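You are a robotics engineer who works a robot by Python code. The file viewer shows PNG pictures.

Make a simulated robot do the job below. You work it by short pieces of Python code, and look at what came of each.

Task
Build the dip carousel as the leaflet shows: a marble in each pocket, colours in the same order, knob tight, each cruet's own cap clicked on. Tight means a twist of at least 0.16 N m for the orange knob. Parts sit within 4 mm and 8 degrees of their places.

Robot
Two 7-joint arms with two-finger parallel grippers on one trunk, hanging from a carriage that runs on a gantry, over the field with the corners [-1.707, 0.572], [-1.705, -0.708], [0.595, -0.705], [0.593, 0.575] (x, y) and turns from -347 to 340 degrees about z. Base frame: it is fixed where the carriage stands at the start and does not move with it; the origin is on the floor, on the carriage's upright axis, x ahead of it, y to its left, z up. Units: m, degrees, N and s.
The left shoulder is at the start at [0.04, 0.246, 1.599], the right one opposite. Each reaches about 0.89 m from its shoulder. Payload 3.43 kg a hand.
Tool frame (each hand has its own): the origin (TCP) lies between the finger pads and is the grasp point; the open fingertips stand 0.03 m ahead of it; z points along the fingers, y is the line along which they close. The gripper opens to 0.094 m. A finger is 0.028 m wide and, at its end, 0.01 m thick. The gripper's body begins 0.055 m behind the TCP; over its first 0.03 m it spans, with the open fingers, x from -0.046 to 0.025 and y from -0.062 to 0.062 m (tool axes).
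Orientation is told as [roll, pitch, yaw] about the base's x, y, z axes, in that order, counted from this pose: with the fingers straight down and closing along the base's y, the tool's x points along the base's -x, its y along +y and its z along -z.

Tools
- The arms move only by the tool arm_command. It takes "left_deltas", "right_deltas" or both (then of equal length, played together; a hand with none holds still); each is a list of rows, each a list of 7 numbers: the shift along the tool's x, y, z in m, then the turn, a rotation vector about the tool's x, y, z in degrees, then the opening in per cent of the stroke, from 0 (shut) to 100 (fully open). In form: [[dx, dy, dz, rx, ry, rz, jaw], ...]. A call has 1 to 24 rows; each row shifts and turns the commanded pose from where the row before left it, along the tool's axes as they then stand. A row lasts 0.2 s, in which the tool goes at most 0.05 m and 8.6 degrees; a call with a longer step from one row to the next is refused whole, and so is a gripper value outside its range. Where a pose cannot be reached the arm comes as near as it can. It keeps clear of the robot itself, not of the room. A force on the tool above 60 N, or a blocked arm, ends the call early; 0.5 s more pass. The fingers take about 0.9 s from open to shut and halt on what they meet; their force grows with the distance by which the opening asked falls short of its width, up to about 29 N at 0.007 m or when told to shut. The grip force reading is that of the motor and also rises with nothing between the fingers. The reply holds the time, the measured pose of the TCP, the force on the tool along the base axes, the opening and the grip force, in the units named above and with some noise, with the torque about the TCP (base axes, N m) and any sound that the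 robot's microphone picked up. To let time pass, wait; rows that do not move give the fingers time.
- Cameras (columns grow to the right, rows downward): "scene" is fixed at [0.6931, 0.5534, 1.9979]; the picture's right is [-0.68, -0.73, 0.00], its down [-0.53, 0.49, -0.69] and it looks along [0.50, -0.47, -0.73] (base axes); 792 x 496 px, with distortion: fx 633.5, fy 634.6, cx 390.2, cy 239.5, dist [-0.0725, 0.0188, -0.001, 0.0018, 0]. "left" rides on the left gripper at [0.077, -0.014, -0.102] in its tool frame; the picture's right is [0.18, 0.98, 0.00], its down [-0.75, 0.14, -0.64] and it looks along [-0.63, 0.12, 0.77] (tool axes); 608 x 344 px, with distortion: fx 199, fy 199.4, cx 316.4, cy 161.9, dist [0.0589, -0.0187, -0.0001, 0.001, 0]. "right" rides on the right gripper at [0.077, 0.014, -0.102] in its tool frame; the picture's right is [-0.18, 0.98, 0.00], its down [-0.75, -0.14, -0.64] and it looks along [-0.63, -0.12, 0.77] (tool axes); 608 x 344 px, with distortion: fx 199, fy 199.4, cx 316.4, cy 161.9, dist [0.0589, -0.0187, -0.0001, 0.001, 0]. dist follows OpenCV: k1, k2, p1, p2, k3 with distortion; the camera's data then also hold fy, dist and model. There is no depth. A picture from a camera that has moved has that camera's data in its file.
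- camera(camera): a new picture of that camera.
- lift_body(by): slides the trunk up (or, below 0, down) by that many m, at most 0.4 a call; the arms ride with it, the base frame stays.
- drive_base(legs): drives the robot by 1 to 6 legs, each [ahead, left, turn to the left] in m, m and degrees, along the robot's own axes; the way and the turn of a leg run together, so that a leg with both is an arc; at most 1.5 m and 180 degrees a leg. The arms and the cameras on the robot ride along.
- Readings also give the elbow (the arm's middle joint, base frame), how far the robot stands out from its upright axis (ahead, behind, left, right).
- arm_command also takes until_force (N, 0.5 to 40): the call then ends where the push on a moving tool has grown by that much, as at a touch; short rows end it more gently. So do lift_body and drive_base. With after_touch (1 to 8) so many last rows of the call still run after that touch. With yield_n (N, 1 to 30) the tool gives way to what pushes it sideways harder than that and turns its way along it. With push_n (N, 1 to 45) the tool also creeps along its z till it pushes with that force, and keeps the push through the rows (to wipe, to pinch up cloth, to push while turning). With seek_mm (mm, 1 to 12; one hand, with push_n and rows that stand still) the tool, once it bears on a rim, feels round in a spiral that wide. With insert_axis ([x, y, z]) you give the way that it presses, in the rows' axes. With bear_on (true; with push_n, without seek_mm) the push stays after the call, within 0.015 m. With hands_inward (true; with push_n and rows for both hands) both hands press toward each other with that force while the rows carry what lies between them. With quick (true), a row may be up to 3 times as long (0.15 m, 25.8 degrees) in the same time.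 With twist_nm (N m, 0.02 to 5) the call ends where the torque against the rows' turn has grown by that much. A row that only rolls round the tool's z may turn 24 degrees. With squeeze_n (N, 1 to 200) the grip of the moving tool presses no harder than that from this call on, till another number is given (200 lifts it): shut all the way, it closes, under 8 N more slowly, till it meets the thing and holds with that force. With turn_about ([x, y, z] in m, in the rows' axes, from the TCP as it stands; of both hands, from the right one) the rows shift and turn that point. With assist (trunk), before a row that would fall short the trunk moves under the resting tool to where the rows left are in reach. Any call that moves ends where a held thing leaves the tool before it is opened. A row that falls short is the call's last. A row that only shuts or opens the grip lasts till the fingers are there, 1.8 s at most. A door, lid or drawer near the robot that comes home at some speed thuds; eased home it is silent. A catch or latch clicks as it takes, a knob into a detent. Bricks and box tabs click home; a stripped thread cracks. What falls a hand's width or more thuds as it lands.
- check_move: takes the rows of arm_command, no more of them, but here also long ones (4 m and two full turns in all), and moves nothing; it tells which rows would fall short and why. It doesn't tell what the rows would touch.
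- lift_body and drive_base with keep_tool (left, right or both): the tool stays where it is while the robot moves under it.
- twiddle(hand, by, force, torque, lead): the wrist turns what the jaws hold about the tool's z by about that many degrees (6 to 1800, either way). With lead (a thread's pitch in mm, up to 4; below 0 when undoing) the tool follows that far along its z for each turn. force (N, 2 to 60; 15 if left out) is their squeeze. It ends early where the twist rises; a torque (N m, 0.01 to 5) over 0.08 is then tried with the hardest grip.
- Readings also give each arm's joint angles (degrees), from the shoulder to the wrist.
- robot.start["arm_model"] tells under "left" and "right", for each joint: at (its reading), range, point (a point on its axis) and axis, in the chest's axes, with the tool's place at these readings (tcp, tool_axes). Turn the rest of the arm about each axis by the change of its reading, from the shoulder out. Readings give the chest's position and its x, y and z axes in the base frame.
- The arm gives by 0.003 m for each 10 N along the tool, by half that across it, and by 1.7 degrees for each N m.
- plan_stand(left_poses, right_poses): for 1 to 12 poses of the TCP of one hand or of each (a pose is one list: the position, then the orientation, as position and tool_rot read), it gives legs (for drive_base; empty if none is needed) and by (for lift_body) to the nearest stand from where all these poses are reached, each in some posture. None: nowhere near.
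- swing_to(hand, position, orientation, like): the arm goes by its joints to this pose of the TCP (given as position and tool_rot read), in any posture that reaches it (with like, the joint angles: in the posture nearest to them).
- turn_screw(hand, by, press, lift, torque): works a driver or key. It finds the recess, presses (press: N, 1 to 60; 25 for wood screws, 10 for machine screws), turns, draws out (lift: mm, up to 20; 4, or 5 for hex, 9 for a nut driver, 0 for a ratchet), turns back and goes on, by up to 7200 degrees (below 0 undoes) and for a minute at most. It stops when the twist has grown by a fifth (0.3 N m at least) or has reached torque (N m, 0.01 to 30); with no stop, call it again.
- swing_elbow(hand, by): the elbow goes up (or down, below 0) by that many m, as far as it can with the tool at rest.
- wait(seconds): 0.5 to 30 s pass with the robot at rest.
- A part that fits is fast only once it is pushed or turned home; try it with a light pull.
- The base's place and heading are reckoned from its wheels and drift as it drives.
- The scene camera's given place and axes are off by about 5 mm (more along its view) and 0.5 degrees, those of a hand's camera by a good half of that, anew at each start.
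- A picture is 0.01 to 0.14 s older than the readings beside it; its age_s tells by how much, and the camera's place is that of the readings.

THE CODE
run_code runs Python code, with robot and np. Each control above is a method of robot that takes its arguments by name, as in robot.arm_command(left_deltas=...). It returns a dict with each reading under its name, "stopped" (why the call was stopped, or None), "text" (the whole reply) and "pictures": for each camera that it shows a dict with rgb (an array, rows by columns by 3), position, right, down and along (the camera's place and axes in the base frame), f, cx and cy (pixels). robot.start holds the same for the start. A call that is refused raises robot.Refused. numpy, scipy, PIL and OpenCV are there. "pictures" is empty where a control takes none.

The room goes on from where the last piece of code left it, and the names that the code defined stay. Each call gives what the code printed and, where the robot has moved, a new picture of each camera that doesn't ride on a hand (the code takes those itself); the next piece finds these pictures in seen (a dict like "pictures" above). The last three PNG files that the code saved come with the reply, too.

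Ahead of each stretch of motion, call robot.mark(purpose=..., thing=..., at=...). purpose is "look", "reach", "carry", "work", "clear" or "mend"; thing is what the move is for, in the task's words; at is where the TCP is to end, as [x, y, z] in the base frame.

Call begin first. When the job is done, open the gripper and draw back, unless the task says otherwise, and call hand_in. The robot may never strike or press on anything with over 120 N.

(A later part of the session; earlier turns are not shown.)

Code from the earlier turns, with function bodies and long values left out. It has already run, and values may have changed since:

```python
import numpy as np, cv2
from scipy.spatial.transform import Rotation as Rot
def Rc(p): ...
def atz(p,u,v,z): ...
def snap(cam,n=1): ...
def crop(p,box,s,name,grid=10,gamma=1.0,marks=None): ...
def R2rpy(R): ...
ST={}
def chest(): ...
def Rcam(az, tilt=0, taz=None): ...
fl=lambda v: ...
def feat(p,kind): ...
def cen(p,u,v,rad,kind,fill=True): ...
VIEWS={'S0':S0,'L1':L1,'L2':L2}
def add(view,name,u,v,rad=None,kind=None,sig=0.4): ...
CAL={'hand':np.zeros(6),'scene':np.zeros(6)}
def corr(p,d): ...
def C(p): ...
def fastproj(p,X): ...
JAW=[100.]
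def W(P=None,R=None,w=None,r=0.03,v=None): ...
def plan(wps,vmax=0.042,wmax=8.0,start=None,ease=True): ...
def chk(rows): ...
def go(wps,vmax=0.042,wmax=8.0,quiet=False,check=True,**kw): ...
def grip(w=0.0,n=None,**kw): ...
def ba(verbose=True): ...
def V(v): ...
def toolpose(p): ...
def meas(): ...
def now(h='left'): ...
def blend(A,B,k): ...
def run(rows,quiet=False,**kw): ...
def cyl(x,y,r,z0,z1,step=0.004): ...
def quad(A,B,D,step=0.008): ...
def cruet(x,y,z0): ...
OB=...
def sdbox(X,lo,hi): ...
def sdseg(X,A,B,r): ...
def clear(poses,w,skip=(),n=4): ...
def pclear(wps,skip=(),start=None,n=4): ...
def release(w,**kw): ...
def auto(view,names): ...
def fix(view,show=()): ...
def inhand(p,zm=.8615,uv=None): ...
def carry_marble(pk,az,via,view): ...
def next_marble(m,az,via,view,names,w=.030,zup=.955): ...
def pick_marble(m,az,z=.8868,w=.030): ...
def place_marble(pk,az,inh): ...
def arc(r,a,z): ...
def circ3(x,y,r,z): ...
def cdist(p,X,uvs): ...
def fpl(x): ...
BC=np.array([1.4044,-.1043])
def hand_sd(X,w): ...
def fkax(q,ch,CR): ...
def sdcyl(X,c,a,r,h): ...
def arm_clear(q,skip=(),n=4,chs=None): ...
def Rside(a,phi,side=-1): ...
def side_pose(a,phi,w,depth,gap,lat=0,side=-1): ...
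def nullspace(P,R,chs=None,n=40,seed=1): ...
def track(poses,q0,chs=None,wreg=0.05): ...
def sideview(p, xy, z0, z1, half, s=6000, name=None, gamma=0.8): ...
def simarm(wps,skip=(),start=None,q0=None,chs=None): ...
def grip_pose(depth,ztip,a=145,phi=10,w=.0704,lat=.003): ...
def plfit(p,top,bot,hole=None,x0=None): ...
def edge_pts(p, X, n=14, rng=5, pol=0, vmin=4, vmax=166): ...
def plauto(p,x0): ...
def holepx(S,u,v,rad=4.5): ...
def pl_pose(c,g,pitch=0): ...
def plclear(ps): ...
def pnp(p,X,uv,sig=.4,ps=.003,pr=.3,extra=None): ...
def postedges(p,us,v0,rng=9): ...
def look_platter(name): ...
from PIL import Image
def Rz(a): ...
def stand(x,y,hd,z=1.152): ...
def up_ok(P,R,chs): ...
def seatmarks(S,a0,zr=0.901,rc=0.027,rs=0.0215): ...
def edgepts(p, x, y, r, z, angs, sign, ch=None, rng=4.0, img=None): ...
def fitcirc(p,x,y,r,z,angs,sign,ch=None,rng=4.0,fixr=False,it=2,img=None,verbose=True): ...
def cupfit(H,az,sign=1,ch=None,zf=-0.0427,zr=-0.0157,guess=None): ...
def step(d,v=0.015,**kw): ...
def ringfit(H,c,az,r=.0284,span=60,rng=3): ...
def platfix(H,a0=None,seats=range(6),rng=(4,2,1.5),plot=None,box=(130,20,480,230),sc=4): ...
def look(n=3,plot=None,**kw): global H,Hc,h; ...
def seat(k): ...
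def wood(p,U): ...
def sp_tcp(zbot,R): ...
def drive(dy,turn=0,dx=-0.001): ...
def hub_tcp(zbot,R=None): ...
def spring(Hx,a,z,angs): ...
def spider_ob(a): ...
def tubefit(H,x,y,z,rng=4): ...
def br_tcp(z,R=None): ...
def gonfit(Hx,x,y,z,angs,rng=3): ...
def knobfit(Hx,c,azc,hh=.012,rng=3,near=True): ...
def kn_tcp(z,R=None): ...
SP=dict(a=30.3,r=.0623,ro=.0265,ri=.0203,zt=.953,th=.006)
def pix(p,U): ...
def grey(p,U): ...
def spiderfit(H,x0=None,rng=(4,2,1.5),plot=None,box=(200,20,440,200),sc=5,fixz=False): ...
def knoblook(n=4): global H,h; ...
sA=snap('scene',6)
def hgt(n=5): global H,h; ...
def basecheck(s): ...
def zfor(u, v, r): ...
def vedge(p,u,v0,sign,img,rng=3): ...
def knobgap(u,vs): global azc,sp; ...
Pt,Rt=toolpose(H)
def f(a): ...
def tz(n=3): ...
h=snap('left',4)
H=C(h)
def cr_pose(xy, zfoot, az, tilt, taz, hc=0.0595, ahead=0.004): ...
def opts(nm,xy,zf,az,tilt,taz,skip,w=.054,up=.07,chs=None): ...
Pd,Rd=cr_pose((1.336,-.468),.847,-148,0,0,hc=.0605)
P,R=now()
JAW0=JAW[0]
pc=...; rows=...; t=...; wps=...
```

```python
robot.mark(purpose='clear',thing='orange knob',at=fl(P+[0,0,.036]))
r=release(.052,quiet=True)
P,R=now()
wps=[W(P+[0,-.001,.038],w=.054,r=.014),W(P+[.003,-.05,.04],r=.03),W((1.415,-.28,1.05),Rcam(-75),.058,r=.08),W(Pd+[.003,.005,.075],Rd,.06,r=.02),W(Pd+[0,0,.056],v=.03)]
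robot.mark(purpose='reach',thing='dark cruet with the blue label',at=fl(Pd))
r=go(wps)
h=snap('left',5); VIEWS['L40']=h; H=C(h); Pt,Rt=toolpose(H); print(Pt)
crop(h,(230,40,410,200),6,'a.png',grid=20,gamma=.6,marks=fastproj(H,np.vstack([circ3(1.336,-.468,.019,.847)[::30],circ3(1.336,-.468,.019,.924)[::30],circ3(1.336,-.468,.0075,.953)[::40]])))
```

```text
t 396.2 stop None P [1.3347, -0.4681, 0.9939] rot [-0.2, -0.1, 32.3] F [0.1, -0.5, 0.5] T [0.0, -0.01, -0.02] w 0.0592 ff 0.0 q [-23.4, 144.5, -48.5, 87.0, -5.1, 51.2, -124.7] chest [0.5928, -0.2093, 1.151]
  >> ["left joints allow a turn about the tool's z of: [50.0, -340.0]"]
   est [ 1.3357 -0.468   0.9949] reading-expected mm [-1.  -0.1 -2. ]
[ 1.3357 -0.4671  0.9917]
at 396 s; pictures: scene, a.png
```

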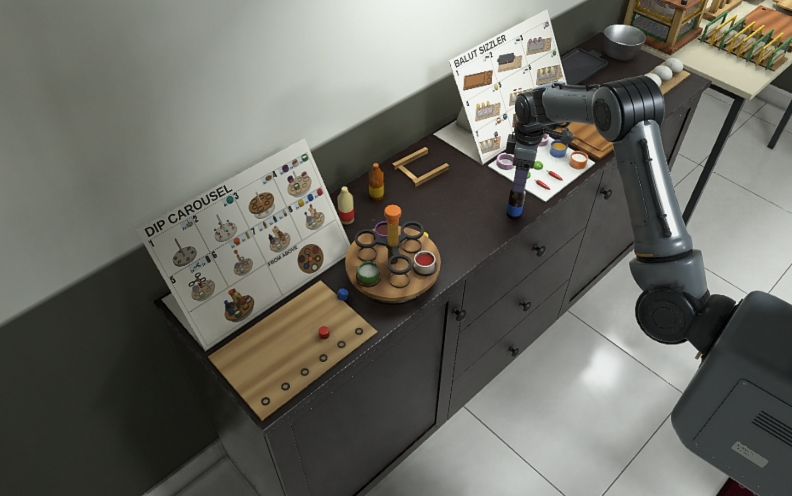

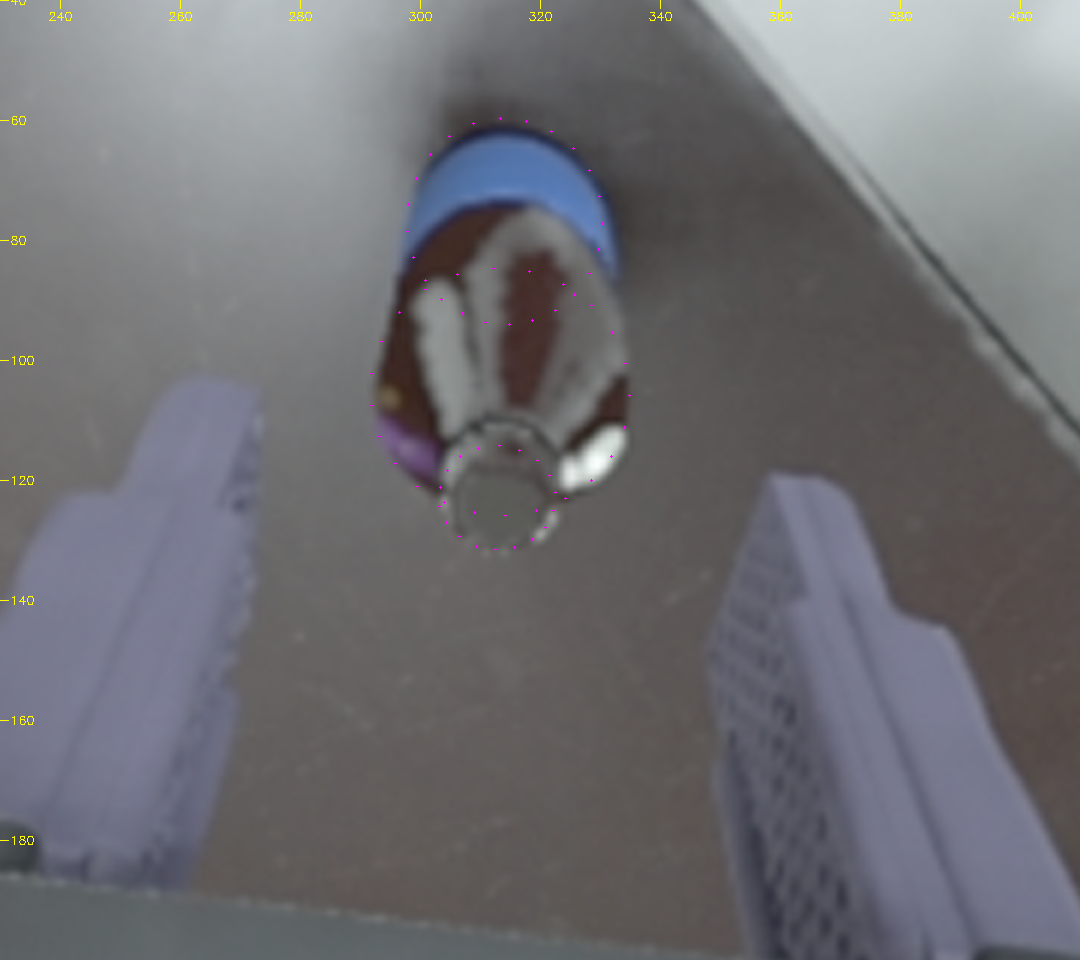

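```python
P,R=now()
r=go([W((P[0]+.0008,P[1]-.0003,P[2]+(0.9402-meas()[0][2])),Rd,v=.026)])
r=grip(0,18,quiet=True); print(ST['left_gripper_width'],ST['left_finger_force'],meas()[0],R2rpy(meas()[1])); zpick=meas()[0][2]; Rpick=meas()[1]
h=snap('left',5); hcr=h; H=C(h); Pt,Rt=toolpose(H); print(Pt)
azc=R2rpy(Rt)[2]+180
f=fitcirc(H,Pt[0],Pt[1],.019,.847,np.arange(azc-60,azc+61,6),-1,rng=3,fixr=True)
lb=fitcirc(H,Pt[0],Pt[1],.0192,.855,np.arange(azc-60,azc+61,6),1,ch=[-1,0,1],rng=4,fixr=True)
print('foot in tool',(Rt.T@(np.r_[f[:2],.847]-Pt)*1000).round(1),(Rt.T@(np.r_[lb[:2],.855]-Pt)*1000).round(1))
crop(h,(260,50,370,190),7,'a.png',grid=20,gamma=.6,marks=np.vstack([f[3],lb[3],fastproj(H,circ3(Pt[0],Pt[1],.0075,.953)[::40])]))
```

```text
t 397.4 stop None P [1.3375, -0.4692, 0.9412] rot [-0.2, 0.0, 32.3] F [-0.4, 0.9, 0.0] T [0.0, 0.01, -0.01] w 0.0592 ff 0.0 q [-24.9, 137.7, -42.8, 86.3, -13.3, 45.6, -129.6] chest [0.5927, -0.2095, 1.1511]
  >> ["left joints allow a turn about the tool's z of: [60.0, -340.0]"]
   est [ 1.3369 -0.4686  0.9411] reading-expected mm [ 1.3 -0.9 -0.4]
0.0373 16.6 [ 1.3375 -0.4689  0.941 ] [-0.3  0.  32.3]
[ 1.3377 -0.4694  0.9404]
circle 1.3375 -0.4689 r 0.019 n 20 rms mm 0.43
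circle 1.3381 -0.4689 r 0.0192 n 21 rms mm 0.1
foot in tool [ 0.1  0.8 93.4] [-0.4  0.5 85.4]
at 399 s; pictures: scene, a.png
```

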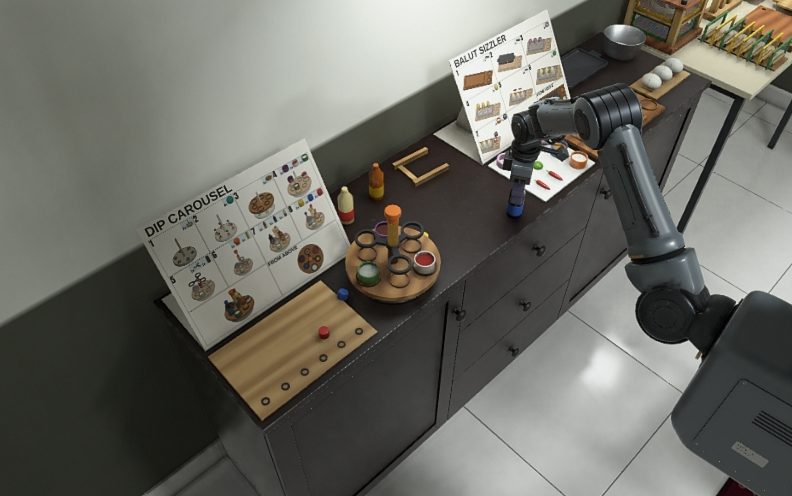

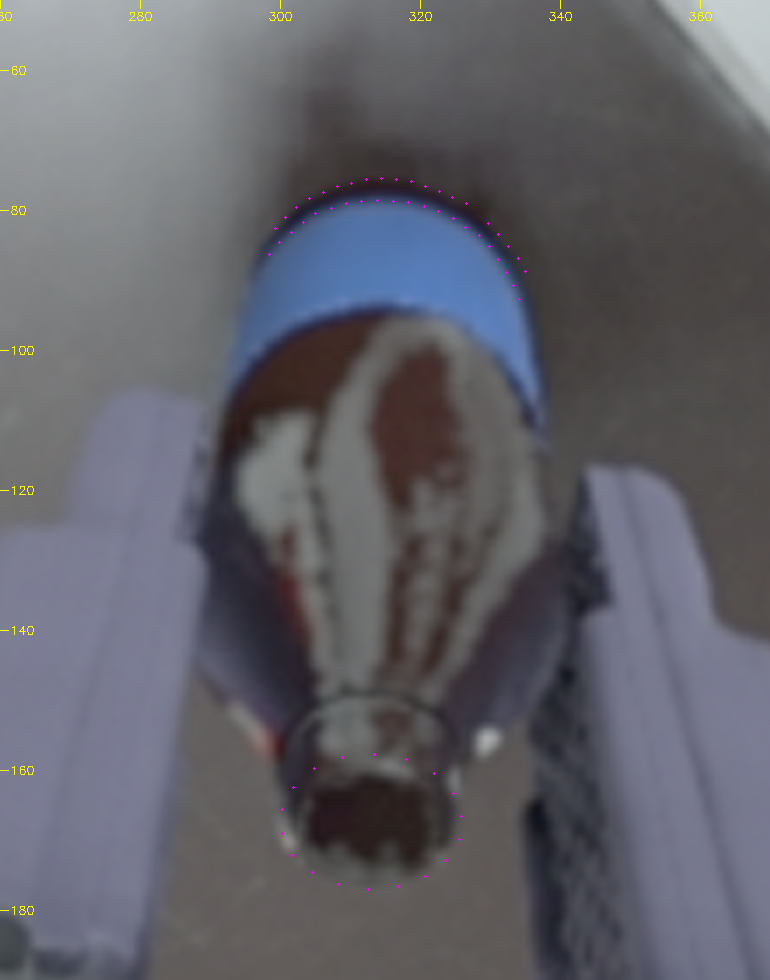

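```python
crFoot=np.array([0,.0005,.0936]); crAx=Rt.T@np.array([0,0,1.])
def ring(k): return np.array(arc(SP['r'],SP['a']+120*k,SP['zt']))   # 0 blue, 1 yellow, 2 red
def cr_tcp(xy,z,R): return np.array([xy[0],xy[1],z])-R@crFoot
def level(R,ax):
    v=R@ax; return Rot.align_vectors([[0,0,1]],[v])[0].as_matrix()@R
Rp=level(Rcam(-149),crAx); tg=(ring(0)[:2]+seat(1)[:2])/2; print(ring(0),seat(1))
P,R=now()
wps=[W(P+[.003,.003,.035],r=.02),W((1.455,-.26,1.075),Rp,r=.07),W((1.478,-.115,1.08),r=.04),W(cr_tcp(tg,.982,Rp),r=.014),W(cr_tcp(tg,.9595,Rp),v=.013)]
pc=pclear(wps,skip=('cr_blue',)); print(pc); tr=simarm(wps+[W(cr_tcp(tg,.897,Rp))],skip=('cr_blue',))
def loadclear(wps,foot,ax,r,hh,skip=()):
    _,ps=plan(wps,.008,3); out={}
    for i,(p,R_) in enumerate(ps):
        a=p+R_@foot; n=R_@ax
        for k,X in OB.items():
            if k in skip: continue
            d=sdcyl(X,a+n*hh/2,n,r,hh/2).min()
            if k not in out or d<out[k][0]: out[k]=(round(float(d),4),k,i)
    return sorted(out.values())[:4],len(ps)
print(loadclear(wps,crFoot,crAx,.019,.106,skip=('cr_blue',)))
rows,ps=plan(wps+[W(cr_tcp(tg,.897,Rp))],vmax=.036); t=chk(rows); print(len(rows),t)
```

```text
[ 1.4579 -0.0723  0.953 ] [ 1.458  -0.0731  0.897 ]
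[(0.0281, 'knob', 'finger', 41), (0.0362, 'brass', 'tip', 42), (0.0404, 'post', 'finger', 42), (0.0671, 'spider', 'tip', 42)]
arm (0.0982, 'knob', 'j6', 24) max err 0.0 end q [  12.  125. -104.   61.   -1.   63. -164.]
([(0.0055, 'spider', 61), (0.0251, 'knob', 59), (0.031, 'brass', 58), (0.0338, 'brown', 61)], 62)
18 every row is in reach
at 399 s; pictures: scene
```

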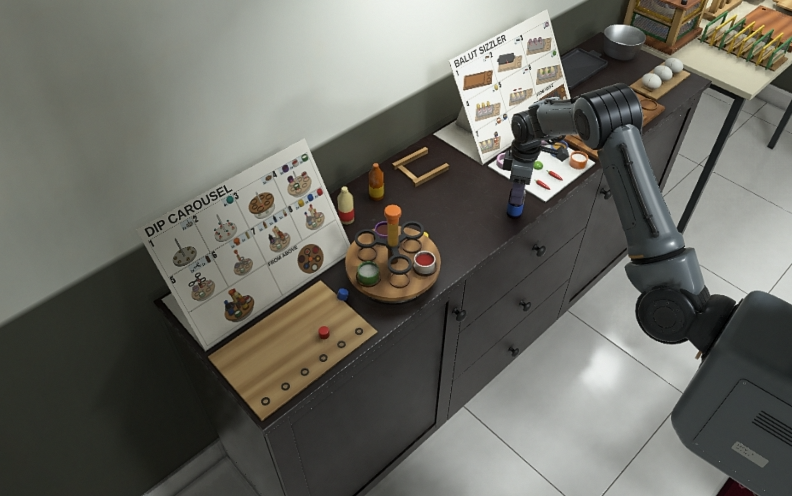

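```python
robot.mark(purpose='carry',thing='dark cruet with the blue label',at=fl(cr_tcp(tg,.897,Rp)))
r=go(wps,vmax=.036)
h=snap('left',6); H=C(h); Pt,Rt=toolpose(H); ft=Pt+Rt@crFoot; print('foot',ft,'axis',Rt@crAx)
sp=spiderfit(H,plot='a.png',box=(200,0,440,190))
azc=R2rpy(Rt)[2]+180
lb=fitcirc(H,ft[0],ft[1],.0192,ft[2]+.008,np.arange(azc-60,azc+61,6),1,ch=[-1,0,1],rng=4,fixr=True)
print('label in tool',(Rt.T@(np.r_[lb[:2],ft[2]+.008]-Pt)*1000).round(1))
rc=sp[:2]+SP['r']*np.array([np.cos(np.radians(sp[3])),np.sin(np.radians(sp[3]))]); print('ring',rc,'ring-foot mm',(rc-ft[:2])*1000,'foot above ring',ft[2]-sp[2])
crop(h,(275,55,355,135),11,'b.png',grid=10,gamma=.7,marks=np.vstack([lb[3],fastproj(H,circ3(*rc,.0203,sp[2])[::20]),fastproj(H,circ3(*rc,.0265,sp[2])[::20])]))
```

```text
t 402.4 stop None P [1.4578, -0.0729, 1.0526] rot [-0.2, -0.1, 31.1] F [-0.5, 0.1, -1.3] T [0.0, -0.01, 0.0] w 0.0373 ff 16.6 q [10.0, 129.1, -104.1, 58.6, 3.6, 69.8, -160.2] chest [0.5926, -0.2094, 1.1511]
  >> ["left joints allow a turn about the tool's z of: [80.0, -360.0]"]
   est [ 1.458  -0.0729  1.0528] reading-expected mm [ 0.2  0.  -0.9]
foot [ 1.4572 -0.0727  0.9578] axis [ 0.0006 -0.0014  1.    ]
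spider [ 1.404  -0.1038  0.9498 30.6053] n 49 med mm 0.13
circle 1.4577 -0.0731 r 0.0192 n 18 rms mm 0.59
label in tool [-0.3 -0.1 85.6]
ring [ 1.4576 -0.0721] ring-foot mm [0.423  0.6073] foot above ring 0.007962675354604598
at 402 s; pictures: scene, a.png, b.png
```

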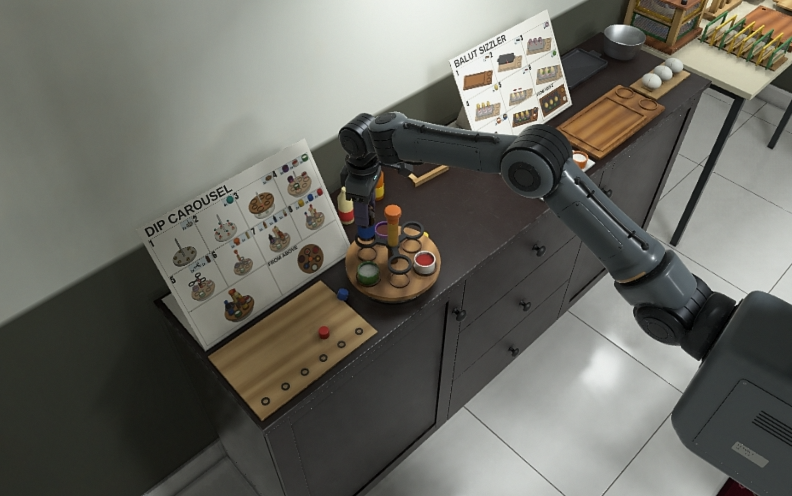

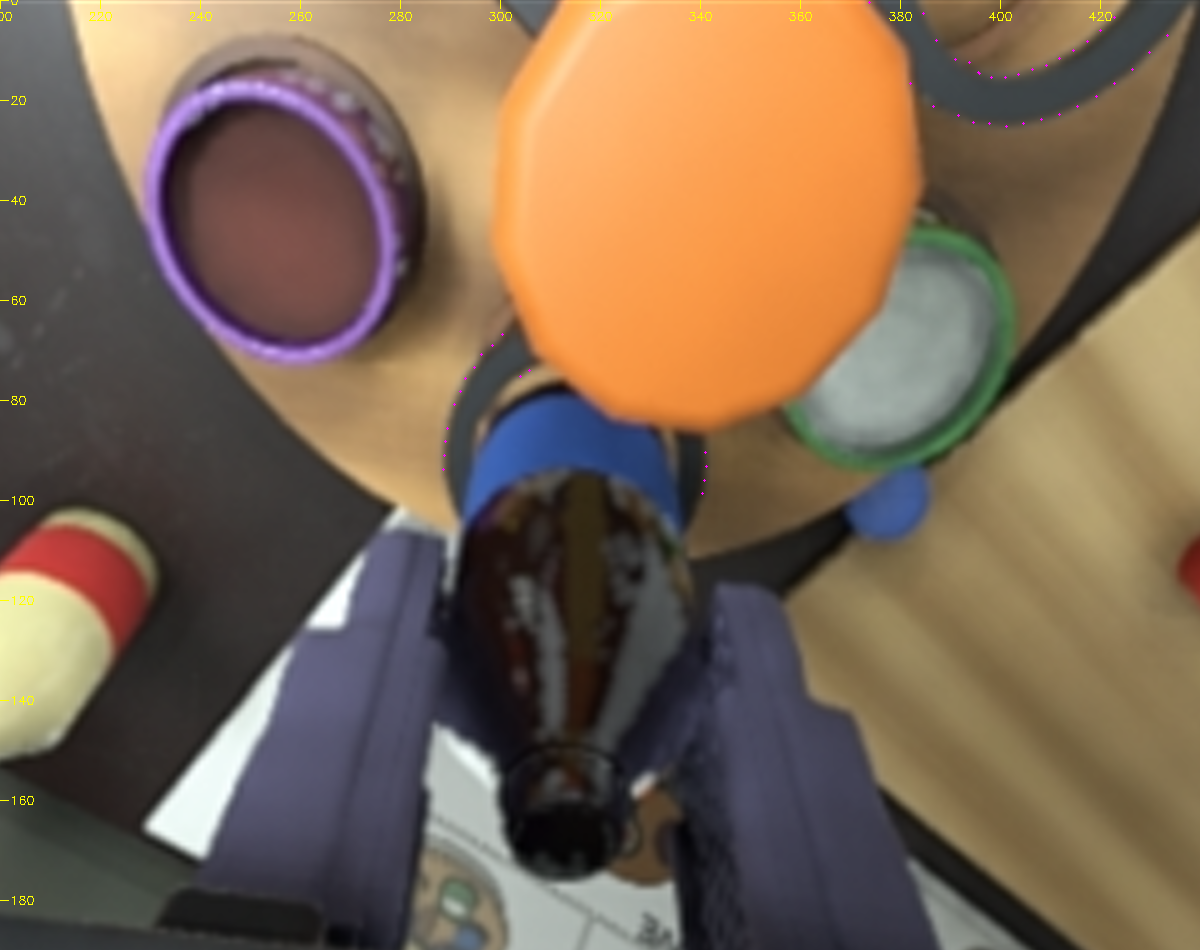

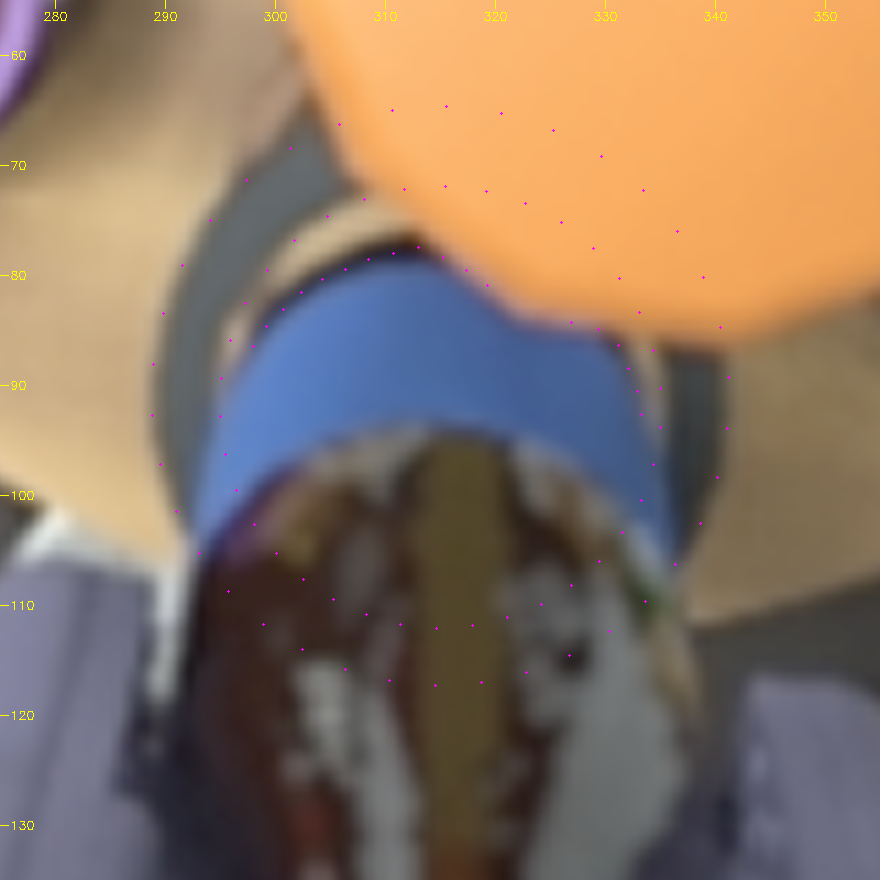

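```python
P,R=now(); dz=meas()[0][2]-(zpick+.05); print('to go',dz)
r=go([W(P+[.0004,.0003,-.004],v=.003,r=.001),W(P+[.0004,.0003,-.016],v=.004,r=0),W(P+[.0005,0,-dz+.007],v=.005,r=0),W(P+[.0005,0,-dz-.002],v=.003)],check=False,until_force=4.5)
print('foot z',.847+meas()[0][2]-zpick)
h=snap('left',4); H=C(h); sB=snap('scene',6)
a=crop(h,(220,20,420,200),4,None,grid=20,gamma=.8); b=crop(sB,(335,195,425,285),8,None,grid=10,gamma=.7)
Image.fromarray(np.hstack([a,b])).save('a.png')
```

```text
to go 0.06159999999999999
t 406.1 stop None P [1.459, -0.0736, 0.9923] rot [-0.2, -0.1, 31.1] F [-1.3, -0.2, -0.3] T [-0.02, 0.03, 0.0] w 0.0373 ff 16.6 q [9.7, 124.1, -108.0, 59.9, 12.3, 63.2, -153.7] chest [0.5926, -0.2095, 1.151]
  >> ["left joints allow a turn about the tool's z of: [70.0, -360.0]"]
   est [ 1.4587 -0.0731  0.99  ] reading-expected mm [ 0.8 -0.7  2.7]
foot z 0.8983
at 406 s; pictures: scene, a.png
```

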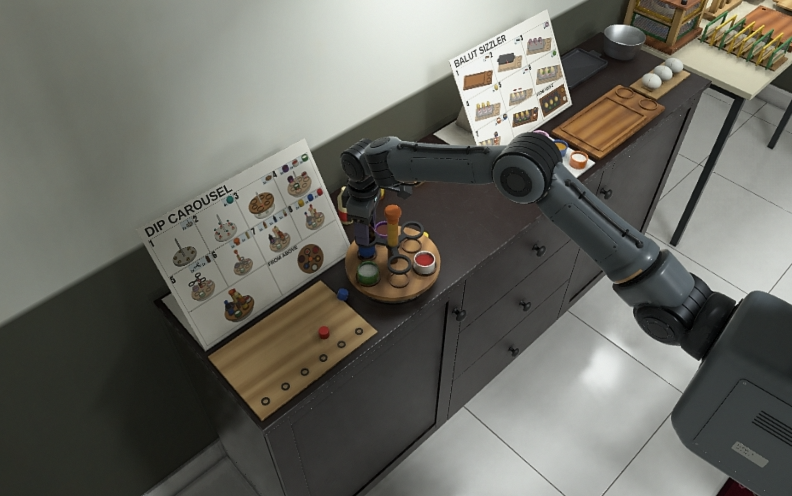

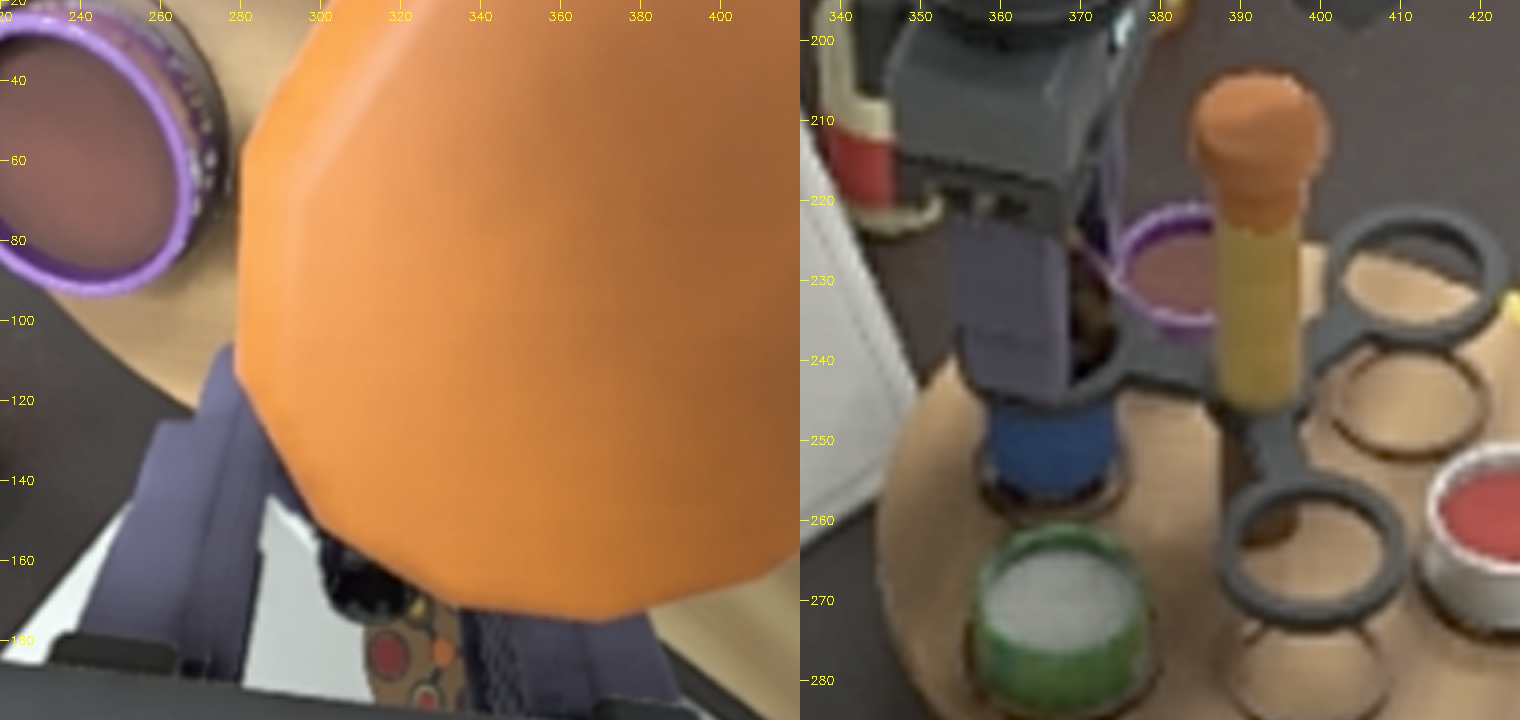

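```python
r=step([0,0,-.002],v=.002,until_force=4.5); print('foot z',.847+meas()[0][2]-zpick, ST.get('left_mean force'))
OB['cr_blue']=cruet(*seat(1)[:2],.897)
Pr,Rr=cr_pose((1.617,-.142),.847,22,42,202,hc=.061)
print(Pr,clear([(Pr-Rr[:,2]*d,Rr) for d in np.linspace(0,.06,7)],.056,skip=('cr_red',)),clear([(Pr+[0,0,d],Rr) for d in np.linspace(0,.14,15)],.038,skip=('cr_red',)))
P,R=now()
wps=[W(P+[.001,.0005,.055],w=.054,r=.015),W((1.51,-.12,1.075),Rcam(-80,8,190),.056,r=.04),W((1.55,-.165,1.04),Rcam(0,30,198),r=.04),W(Pr-Rr[:,2]*.05+[0,0,.012],Rr,.058,v=.03)]
JAW0=JAW[0]; JAW[0]=.052/.00094
pc=pclear(wps+[W(Pr)],n=7); print(pc); tr=simarm(wps+[W(Pr)]); print([t[0].round(0).astype(int).tolist() for t in tr[::5]])
rows,ps=plan(wps+[W(Pr)]); t=chk(rows); print(len(rows),t); JAW[0]=JAW0
```

```text
t 407.0 stop None P [1.4588, -0.0735, 0.9922] rot [-0.3, -0.1, 31.1] F [-0.1, -0.4, 3.6] T [-0.05, 0.01, -0.04] w 0.0373 ff 16.5 q [9.7, 124.2, -108.0, 60.2, 12.4, 63.0, -153.7] chest [0.5932, -0.2093, 1.151]
  >> ["left joints allow a turn about the tool's z of: [70.0, -360.0]"]
   est [ 1.4588 -0.0732  0.9892] reading-expected mm [ 0.4 -0.4  3.8]
foot z 0.8982 None
[ 1.604  -0.1472  0.9411] [(0.0179, 'leaf', 'finger', 1), (0.0382, 'purple', 'body', 0), (0.0484, 'cr_yel', 'finger', 1), (0.0502, 'knob', 'body', 6)] [(0.0216, 'leaf', 'finger', 4), (0.0382, 'purple', 'body', 0), (0.0509, 'platter', 'body', 0), (0.0539, 'spider', 'body', 0)]
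[(0.0065, 'cr_blue', 'tip', 0), (0.0098, 'cr_red', 'tip', 53), (0.0102, 'spider', 'tip', 0), (0.0148, 'knob', 'body', 0), (0.0165, 'leaf', 'finger', 52), (0.0296, 'post', 'body', 0), (0.0306, 'brass', 'tip', 11)]
arm (0.0647, 'knob', 'j6', 34) max err 0.0 end q [ 30. 108. -80.  49. -40.   5. -21.]
[[9, 125, -108, 60, 12, 64, -153], [10, 128, -102, 56, 3, 68, -139], [9, 127, -94, 53, -11, 67, -118], [9, 126, -87, 52, -25, 61, -97], [16, 127, -80, 56, -36, 45, -76], [21, 125, -74, 59, -45, 28, -52], [29, 119, -74, 62, -47, 6, -25]]
26 every row is in reach
at 407 s; pictures: scene
```

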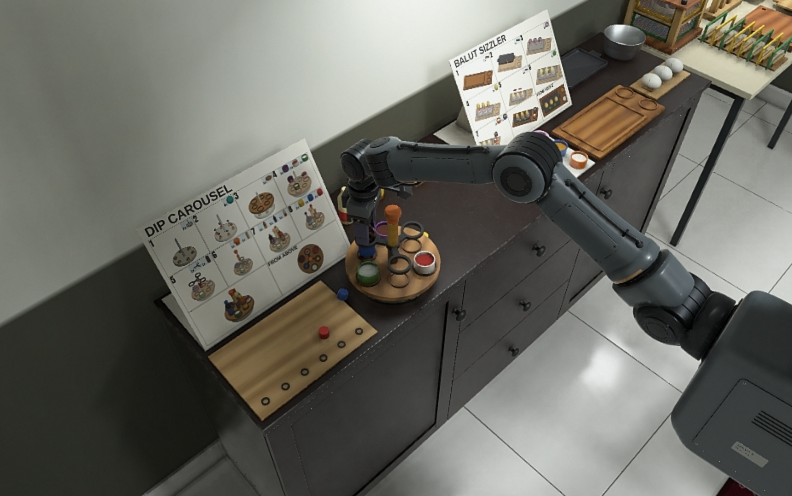

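```python
h=snap('left',6); H=C(h); Pt,Rt=toolpose(H); print('raw tool',Pt,'foot',Pt+Rt@crFoot)
s0=seat(0)
for z in(.922,.9242,.927):
    fitcirc(H,s0[0],s0[1],.0243,z,np.arange(-130,30,6),1,ch=[0,-1,1],rng=4)
sB=snap('scene',12); SB=corr(sB,CAL['scene']); c=seat(1)
azs=np.degrees(np.arctan2(SB['position'][1]-c[1],SB['position'][0]-c[0]))
def labelz(S,xy,z,ch,r=.0192,span=45):
    azs=np.degrees(np.arctan2(S['position'][1]-xy[1],S['position'][0]-xy[0])); out=[]
    E=edgepts(S,xy[0],xy[1],r,z,np.arange(azs-span,azs+span+1,7.5),1,ch=ch,rng=2.5)
    for u,v,_ in E:
        zs=np.arange(z+.012,z-.012,-.0001); X=np.array([atz(S,u,v,q) for q in zs]); d=np.hypot(X[:,0]-xy[0],X[:,1]-xy[1]); k=np.argmax(d<r) if (d<r).any() else 0; out.append(zs[k])
    return np.round(np.median(out),4),np.round(np.std(out),4),E[:,:2]
a=labelz(SB,c,.905,[-1,0,1]); print('label bottom z',a[:2])
for nm,xy,ch in(('red',(1.617,-.142),[1,-1.5,0]),('yel',(1.631,-.256),[0,1,-.5])): print(nm,labelz(SB,xy,.855,ch)[:2])
print('dark on table',labelz(corr(sA,CAL['scene']),(1.3365,-.4683),.855,[-1,0,1])[:2])
crop(sB,(350,235,385,266),28,'a.png',grid=10,gamma=.6,marks=np.vstack([a[2],fastproj(SB,circ3(*c[:2],.0235,.897)[::20]),fastproj(SB,circ3(*c[:2],.0199,.901)[::20])]))
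```

```text
raw tool [ 1.4595 -0.0717  0.9913] foot [ 1.4596 -0.0717  0.8977]
circle 1.4706 -0.1381 r 0.0277 n 19 rms mm 0.55
circle 1.4707 -0.1393 r 0.0257 n 20 rms mm 0.42
circle 1.4708 -0.1395 r 0.0241 n 19 rms mm 0.52
label bottom z (np.float64(0.9077), np.float64(0.0006))
red (np.float64(0.8567), np.float64(0.003))
yel (np.float64(0.8511), np.float64(0.0054))
dark on table (np.float64(0.8567), np.float64(0.0005))
at 407 s; pictures: a.png
```

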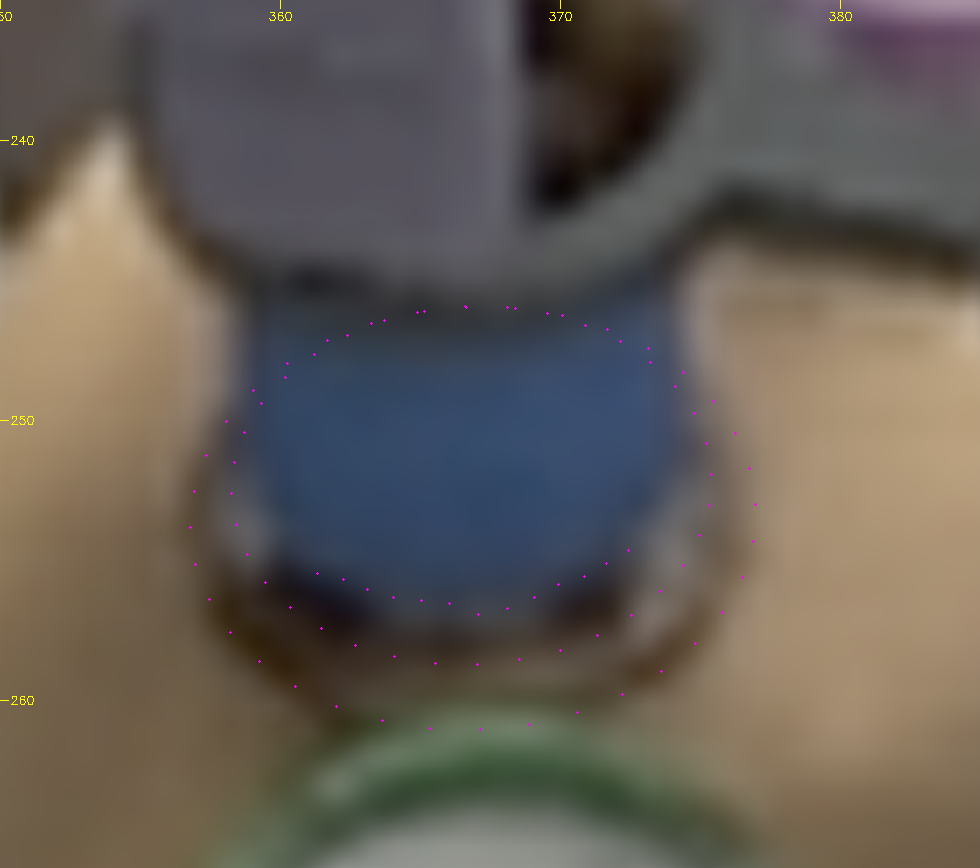

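```python
robot.mark(purpose='clear',thing='dark cruet with the blue label',at=fl(now()[0]+[0,0,.055]))
r=release(.052,quiet=True)
P,R=now()
wps=[W(P+[.001,.0005,.058],w=.054,r=.014),W((1.51,-.12,1.075),Rcam(-80,8,190),.056,r=.04),W((1.55,-.165,1.04),Rcam(0,30,198),r=.04),W(Pr-Rr[:,2]*.05+[0,0,.012],Rr,.058,v=.03)]
rows,_=plan(wps,.042,8.5); print(len(rows))
robot.mark(purpose='reach',thing='cream cruet with the red label',at=fl(Pr))
r=go(wps,wmax=8.5)
h=snap('left',5); VIEWS['L41']=h; H=C(h); Pt,Rt=toolpose(H); print(Pt)
def crmarks(H,xy,z0): return fastproj(H,np.vstack([circ3(*xy,.019,z0)[::30],circ3(*xy,.019,z0+.077)[::30],circ3(*xy,.0075,z0+.106)[::40]]))
crop(h,(130,0,500,240),4,'a.png',grid=20,marks=np.vstack([crmarks(H,(1.617,-.142),.847),crmarks(H,(1.631,-.256),.847)]))
sB=snap('scene',6); crop(sB,(335,195,450,310),7,'b.png',gamma=.7)
```

```text
24
t 413.5 stop None P [1.5736, -0.1594, 0.9881] rot [0.0, 42.3, -158.1] F [0.0, 0.4, -0.3] T [-0.03, -0.03, -0.03] w 0.0575 ff 0.0 q [31.5, 117.3, -75.5, 62.0, -46.2, -0.3, -19.9] chest [0.5926, -0.2101, 1.1531]
  >> ["left joints allow a turn about the tool's z of: [230.0, -330.0]"]
   est [ 1.5733 -0.1597  0.9895] reading-expected mm [ 0.9  0.4 -2.6]
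[ 1.5741 -0.1592  0.9871]
at 414 s; pictures: scene, a.png, b.png
```

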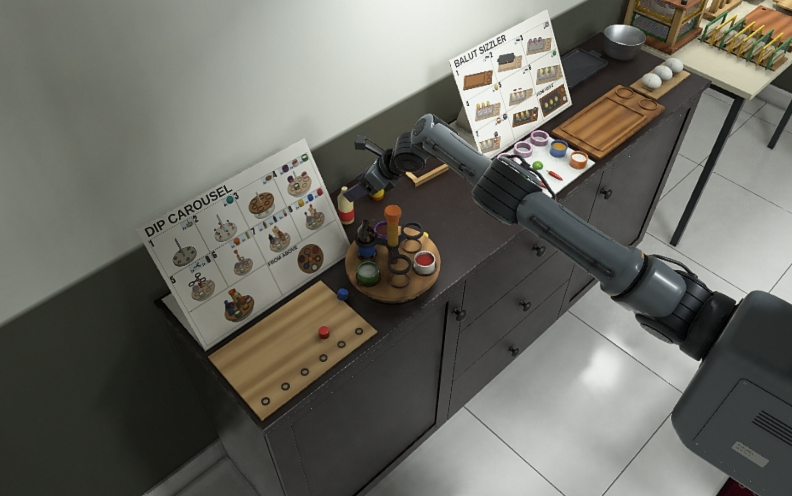

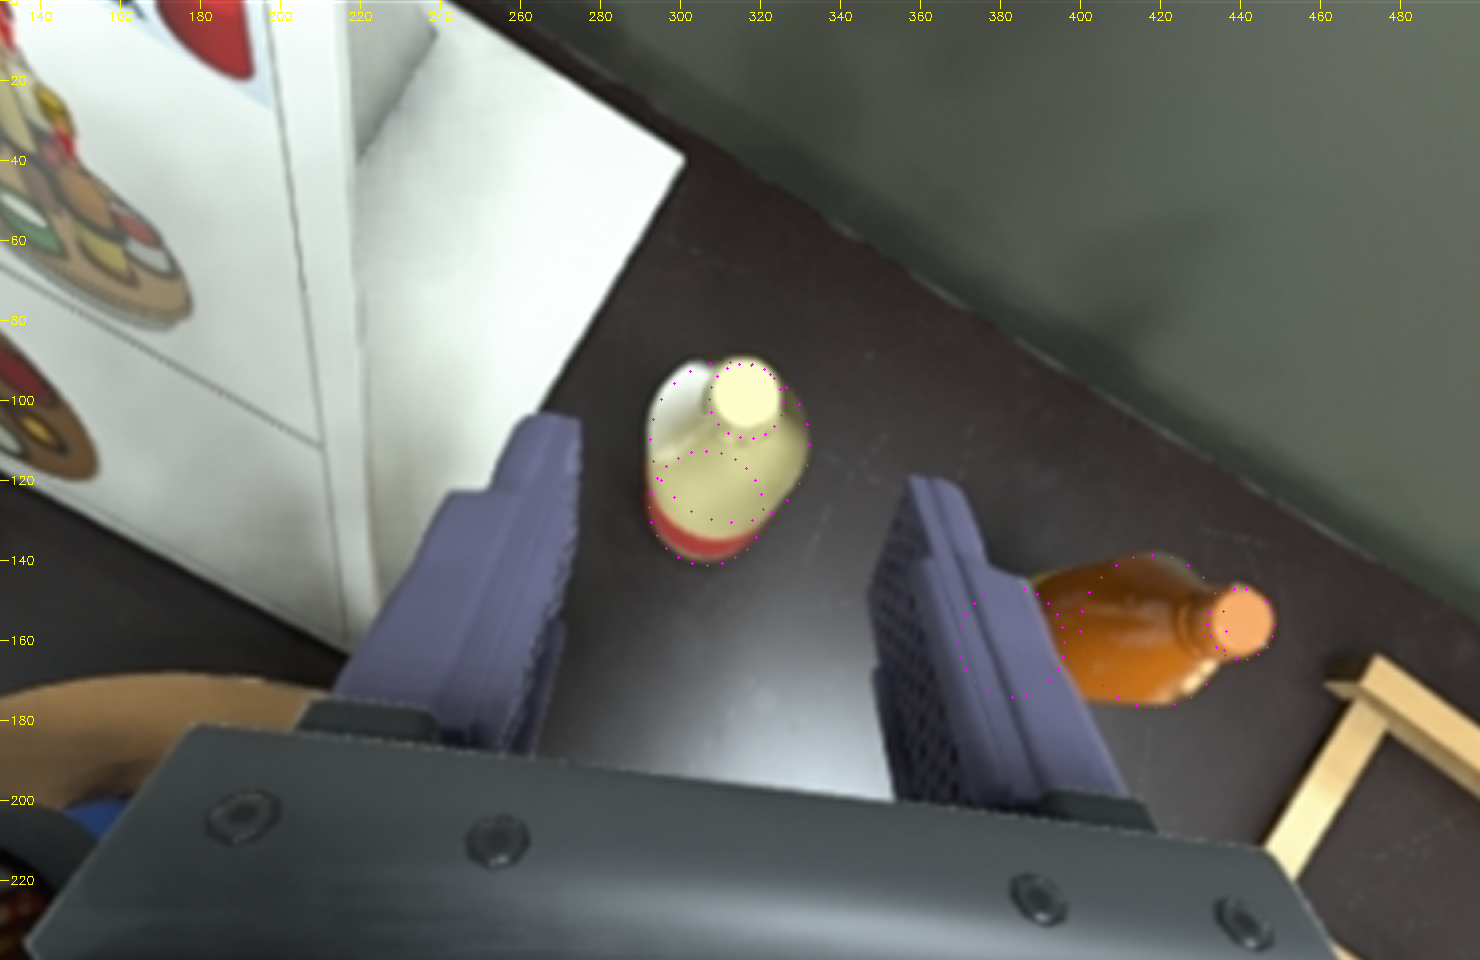

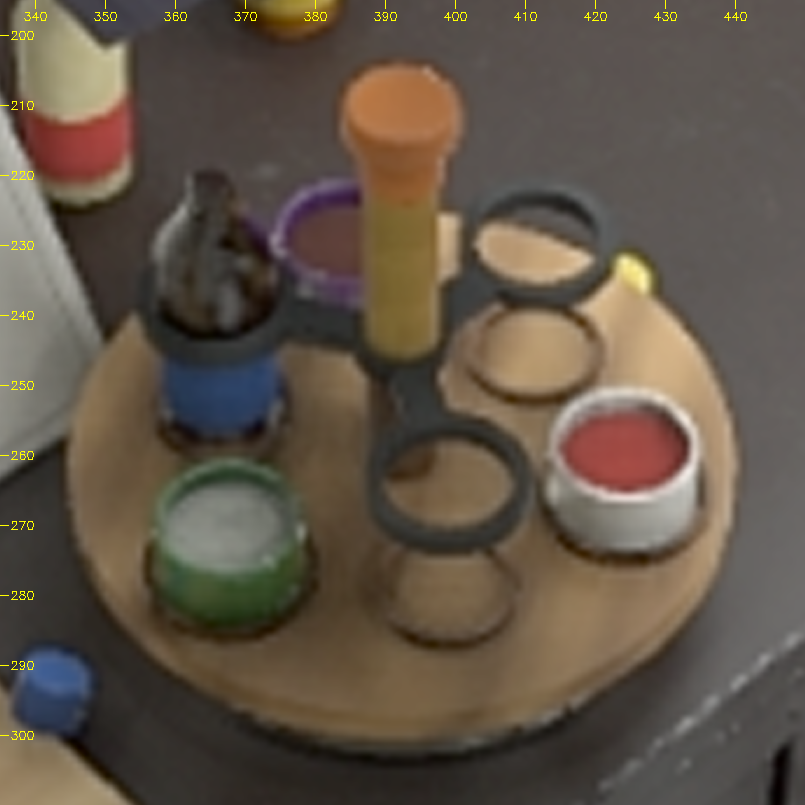

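```python
c0=atz(H,316.3,98.6,.953)
nk=fitcirc(H,c0[0],c0[1],.007,.953,np.arange(0,360,12),1,ch=[0,1,.5],rng=2.5)
lb=fitcirc(H,nk[0],nk[1],.0192,.8567,np.arange(165,250,6),1,ch=[1,0,0],rng=2.5,fixr=True)
c0=atz(H,440,155.5,.953); nky=fitcirc(H,c0[0],c0[1],.007,.953,np.arange(0,360,12),1,ch=[0,1,.5],rng=2.5)
xy=(np.array(nk[:2])+lb[:2])/2
Pr,Rr=cr_pose(xy,.847,22,42,202,hc=.060,ahead=.003)
tg=now()[0]+(Pr-Pt); tg[2]=now()[0][2]+(Pr[2]+.0005-meas()[0][2]); tg-=0.3*(now()[0]-Pt)*[1,1,0]; print(Pr,tg)
r=go([W(tg+[-.004,-.0016,.012],Rr,v=.026,r=.01),W(tg,v=.02)])
h=snap('left',4); H=C(h); Pt,Rt=toolpose(H); print(Pt)
nk2=fitcirc(H,*xy,.007,.953,np.arange(0,360,12),1,ch=[0,1,.5],rng=5)
print('neck in tool',(Rt.T@(np.r_[nk2[:2],.953]-Pt)*1000).round(1),'planned',(Rr.T@(np.r_[xy,.953]-Pr)*1000).round(1))
crop(h,(200,40,440,220),5,'a.png',grid=20,marks=np.vstack([nk2[3],crmarks(H,nk2[:2],.847)]))
```

```text
circle 1.6184 -0.1412 r 0.0069 n 30 rms mm 0.23
circle 1.6169 -0.1408 r 0.0192 n 15 rms mm 0.15
circle 1.6317 -0.256 r 0.0068 n 30 rms mm 0.42
[ 1.6054 -0.1459  0.9401] [ 1.6049 -0.1463  0.9421]
t 414.7 stop None P [1.6034, -0.1453, 0.9395] rot [0.0, 42.0, -158.1] F [-0.4, 0.7, -0.3] T [-0.01, -0.01, 0.02] w 0.0575 ff 0.0 q [31.4, 108.0, -81.5, 48.8, -40.2, 4.3, -21.3] chest [0.5926, -0.2101, 1.1531]
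  >> ["left joints allow a turn about the tool's z of: [230.0, -320.0]"]
   est [ 1.6045 -0.146   0.9412] reading-expected mm [-1.2  1.  -3. ]
[ 1.6039 -0.145   0.9392]
circle 1.6188 -0.1408 r 0.0068 n 30 rms mm 0.26
neck in tool [20.7  1.7  0.1] planned [18.4  0.  -0.7]
at 415 s; pictures: scene, a.png
```

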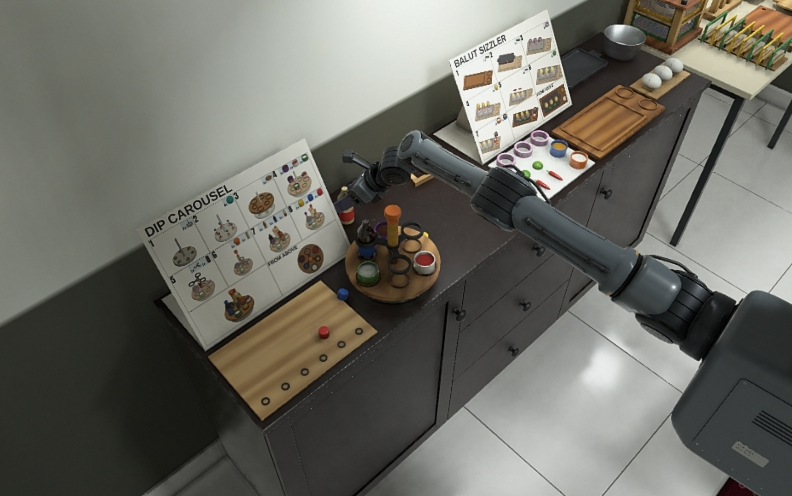

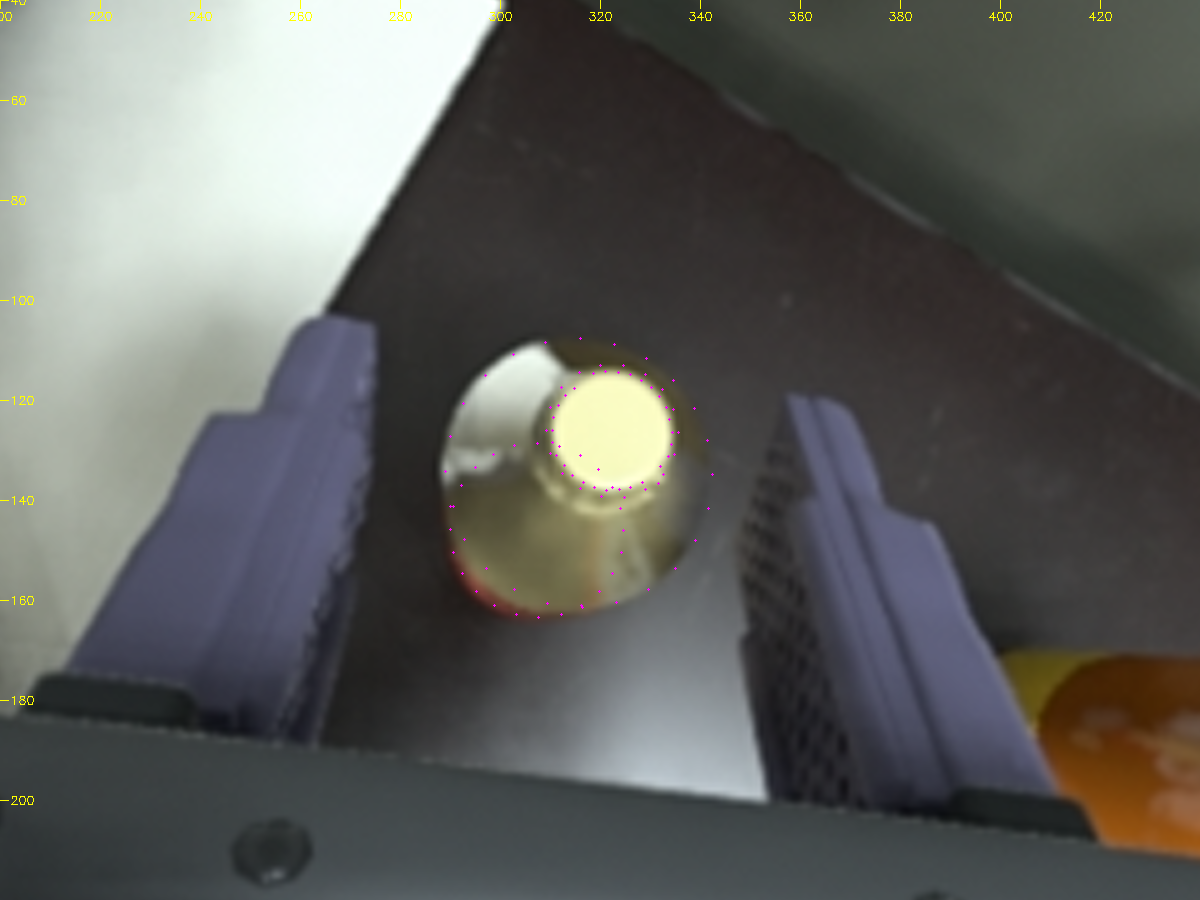

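```python
Pw,_=cr_pose(nk2[:2],.847,22,42,202,hc=.060,ahead=.003); d=(Pw-Pt)*[1,1,0]+[0,0,.0003]; print(d)
r=step(d,v=.004,quiet=True); print(meas()[0])
r=grip(0,20,quiet=True); print(ST['left_gripper_width'],ST['left_finger_force'],meas()[0],R2rpy(meas()[1])); zpick=meas()[0][2]
h=snap('left',5); hcr=h; H=C(h); Pt,Rt=toolpose(H); print(Pt)
nk2=fitcirc(H,*nk2[:2],.007,.953,np.arange(0,360,12),1,ch=[0,1,.5],rng=5)
crNeck=Rt.T@(np.r_[nk2[:2],.953]-Pt); crAx=Rt.T@np.array([0,0,1.]); crFoot=crNeck-.106*crAx
print('neck in tool',(crNeck*1000).round(1),'corner above foot',(Pt+Rt@[-.014,0,.032])[2]-.847)
sC=snap('scene',8)
a=crop(h,(250,80,380,190),6,None,grid=20,marks=np.vstack([nk2[3],crmarks(H,nk2[:2],.847)])); b=crop(sC,(325,165,380,225),11,None,grid=10,gamma=.7)
Image.fromarray(np.hstack([a,b])).save('a.png')
```

```text
[ 0.0026 -0.0007  0.0003]
[ 1.6059 -0.1459  0.9404]
0.037 19.0 [ 1.6059 -0.146   0.9405] [   0.    42.  -158.2]
[ 1.6075 -0.1465  0.9389]
circle 1.6194 -0.142 r 0.0068 n 29 rms mm 0.12
neck in tool [18.8  0.4 -2. ] corner above foot 0.058790782633561856
at 417 s; pictures: scene, a.png
```

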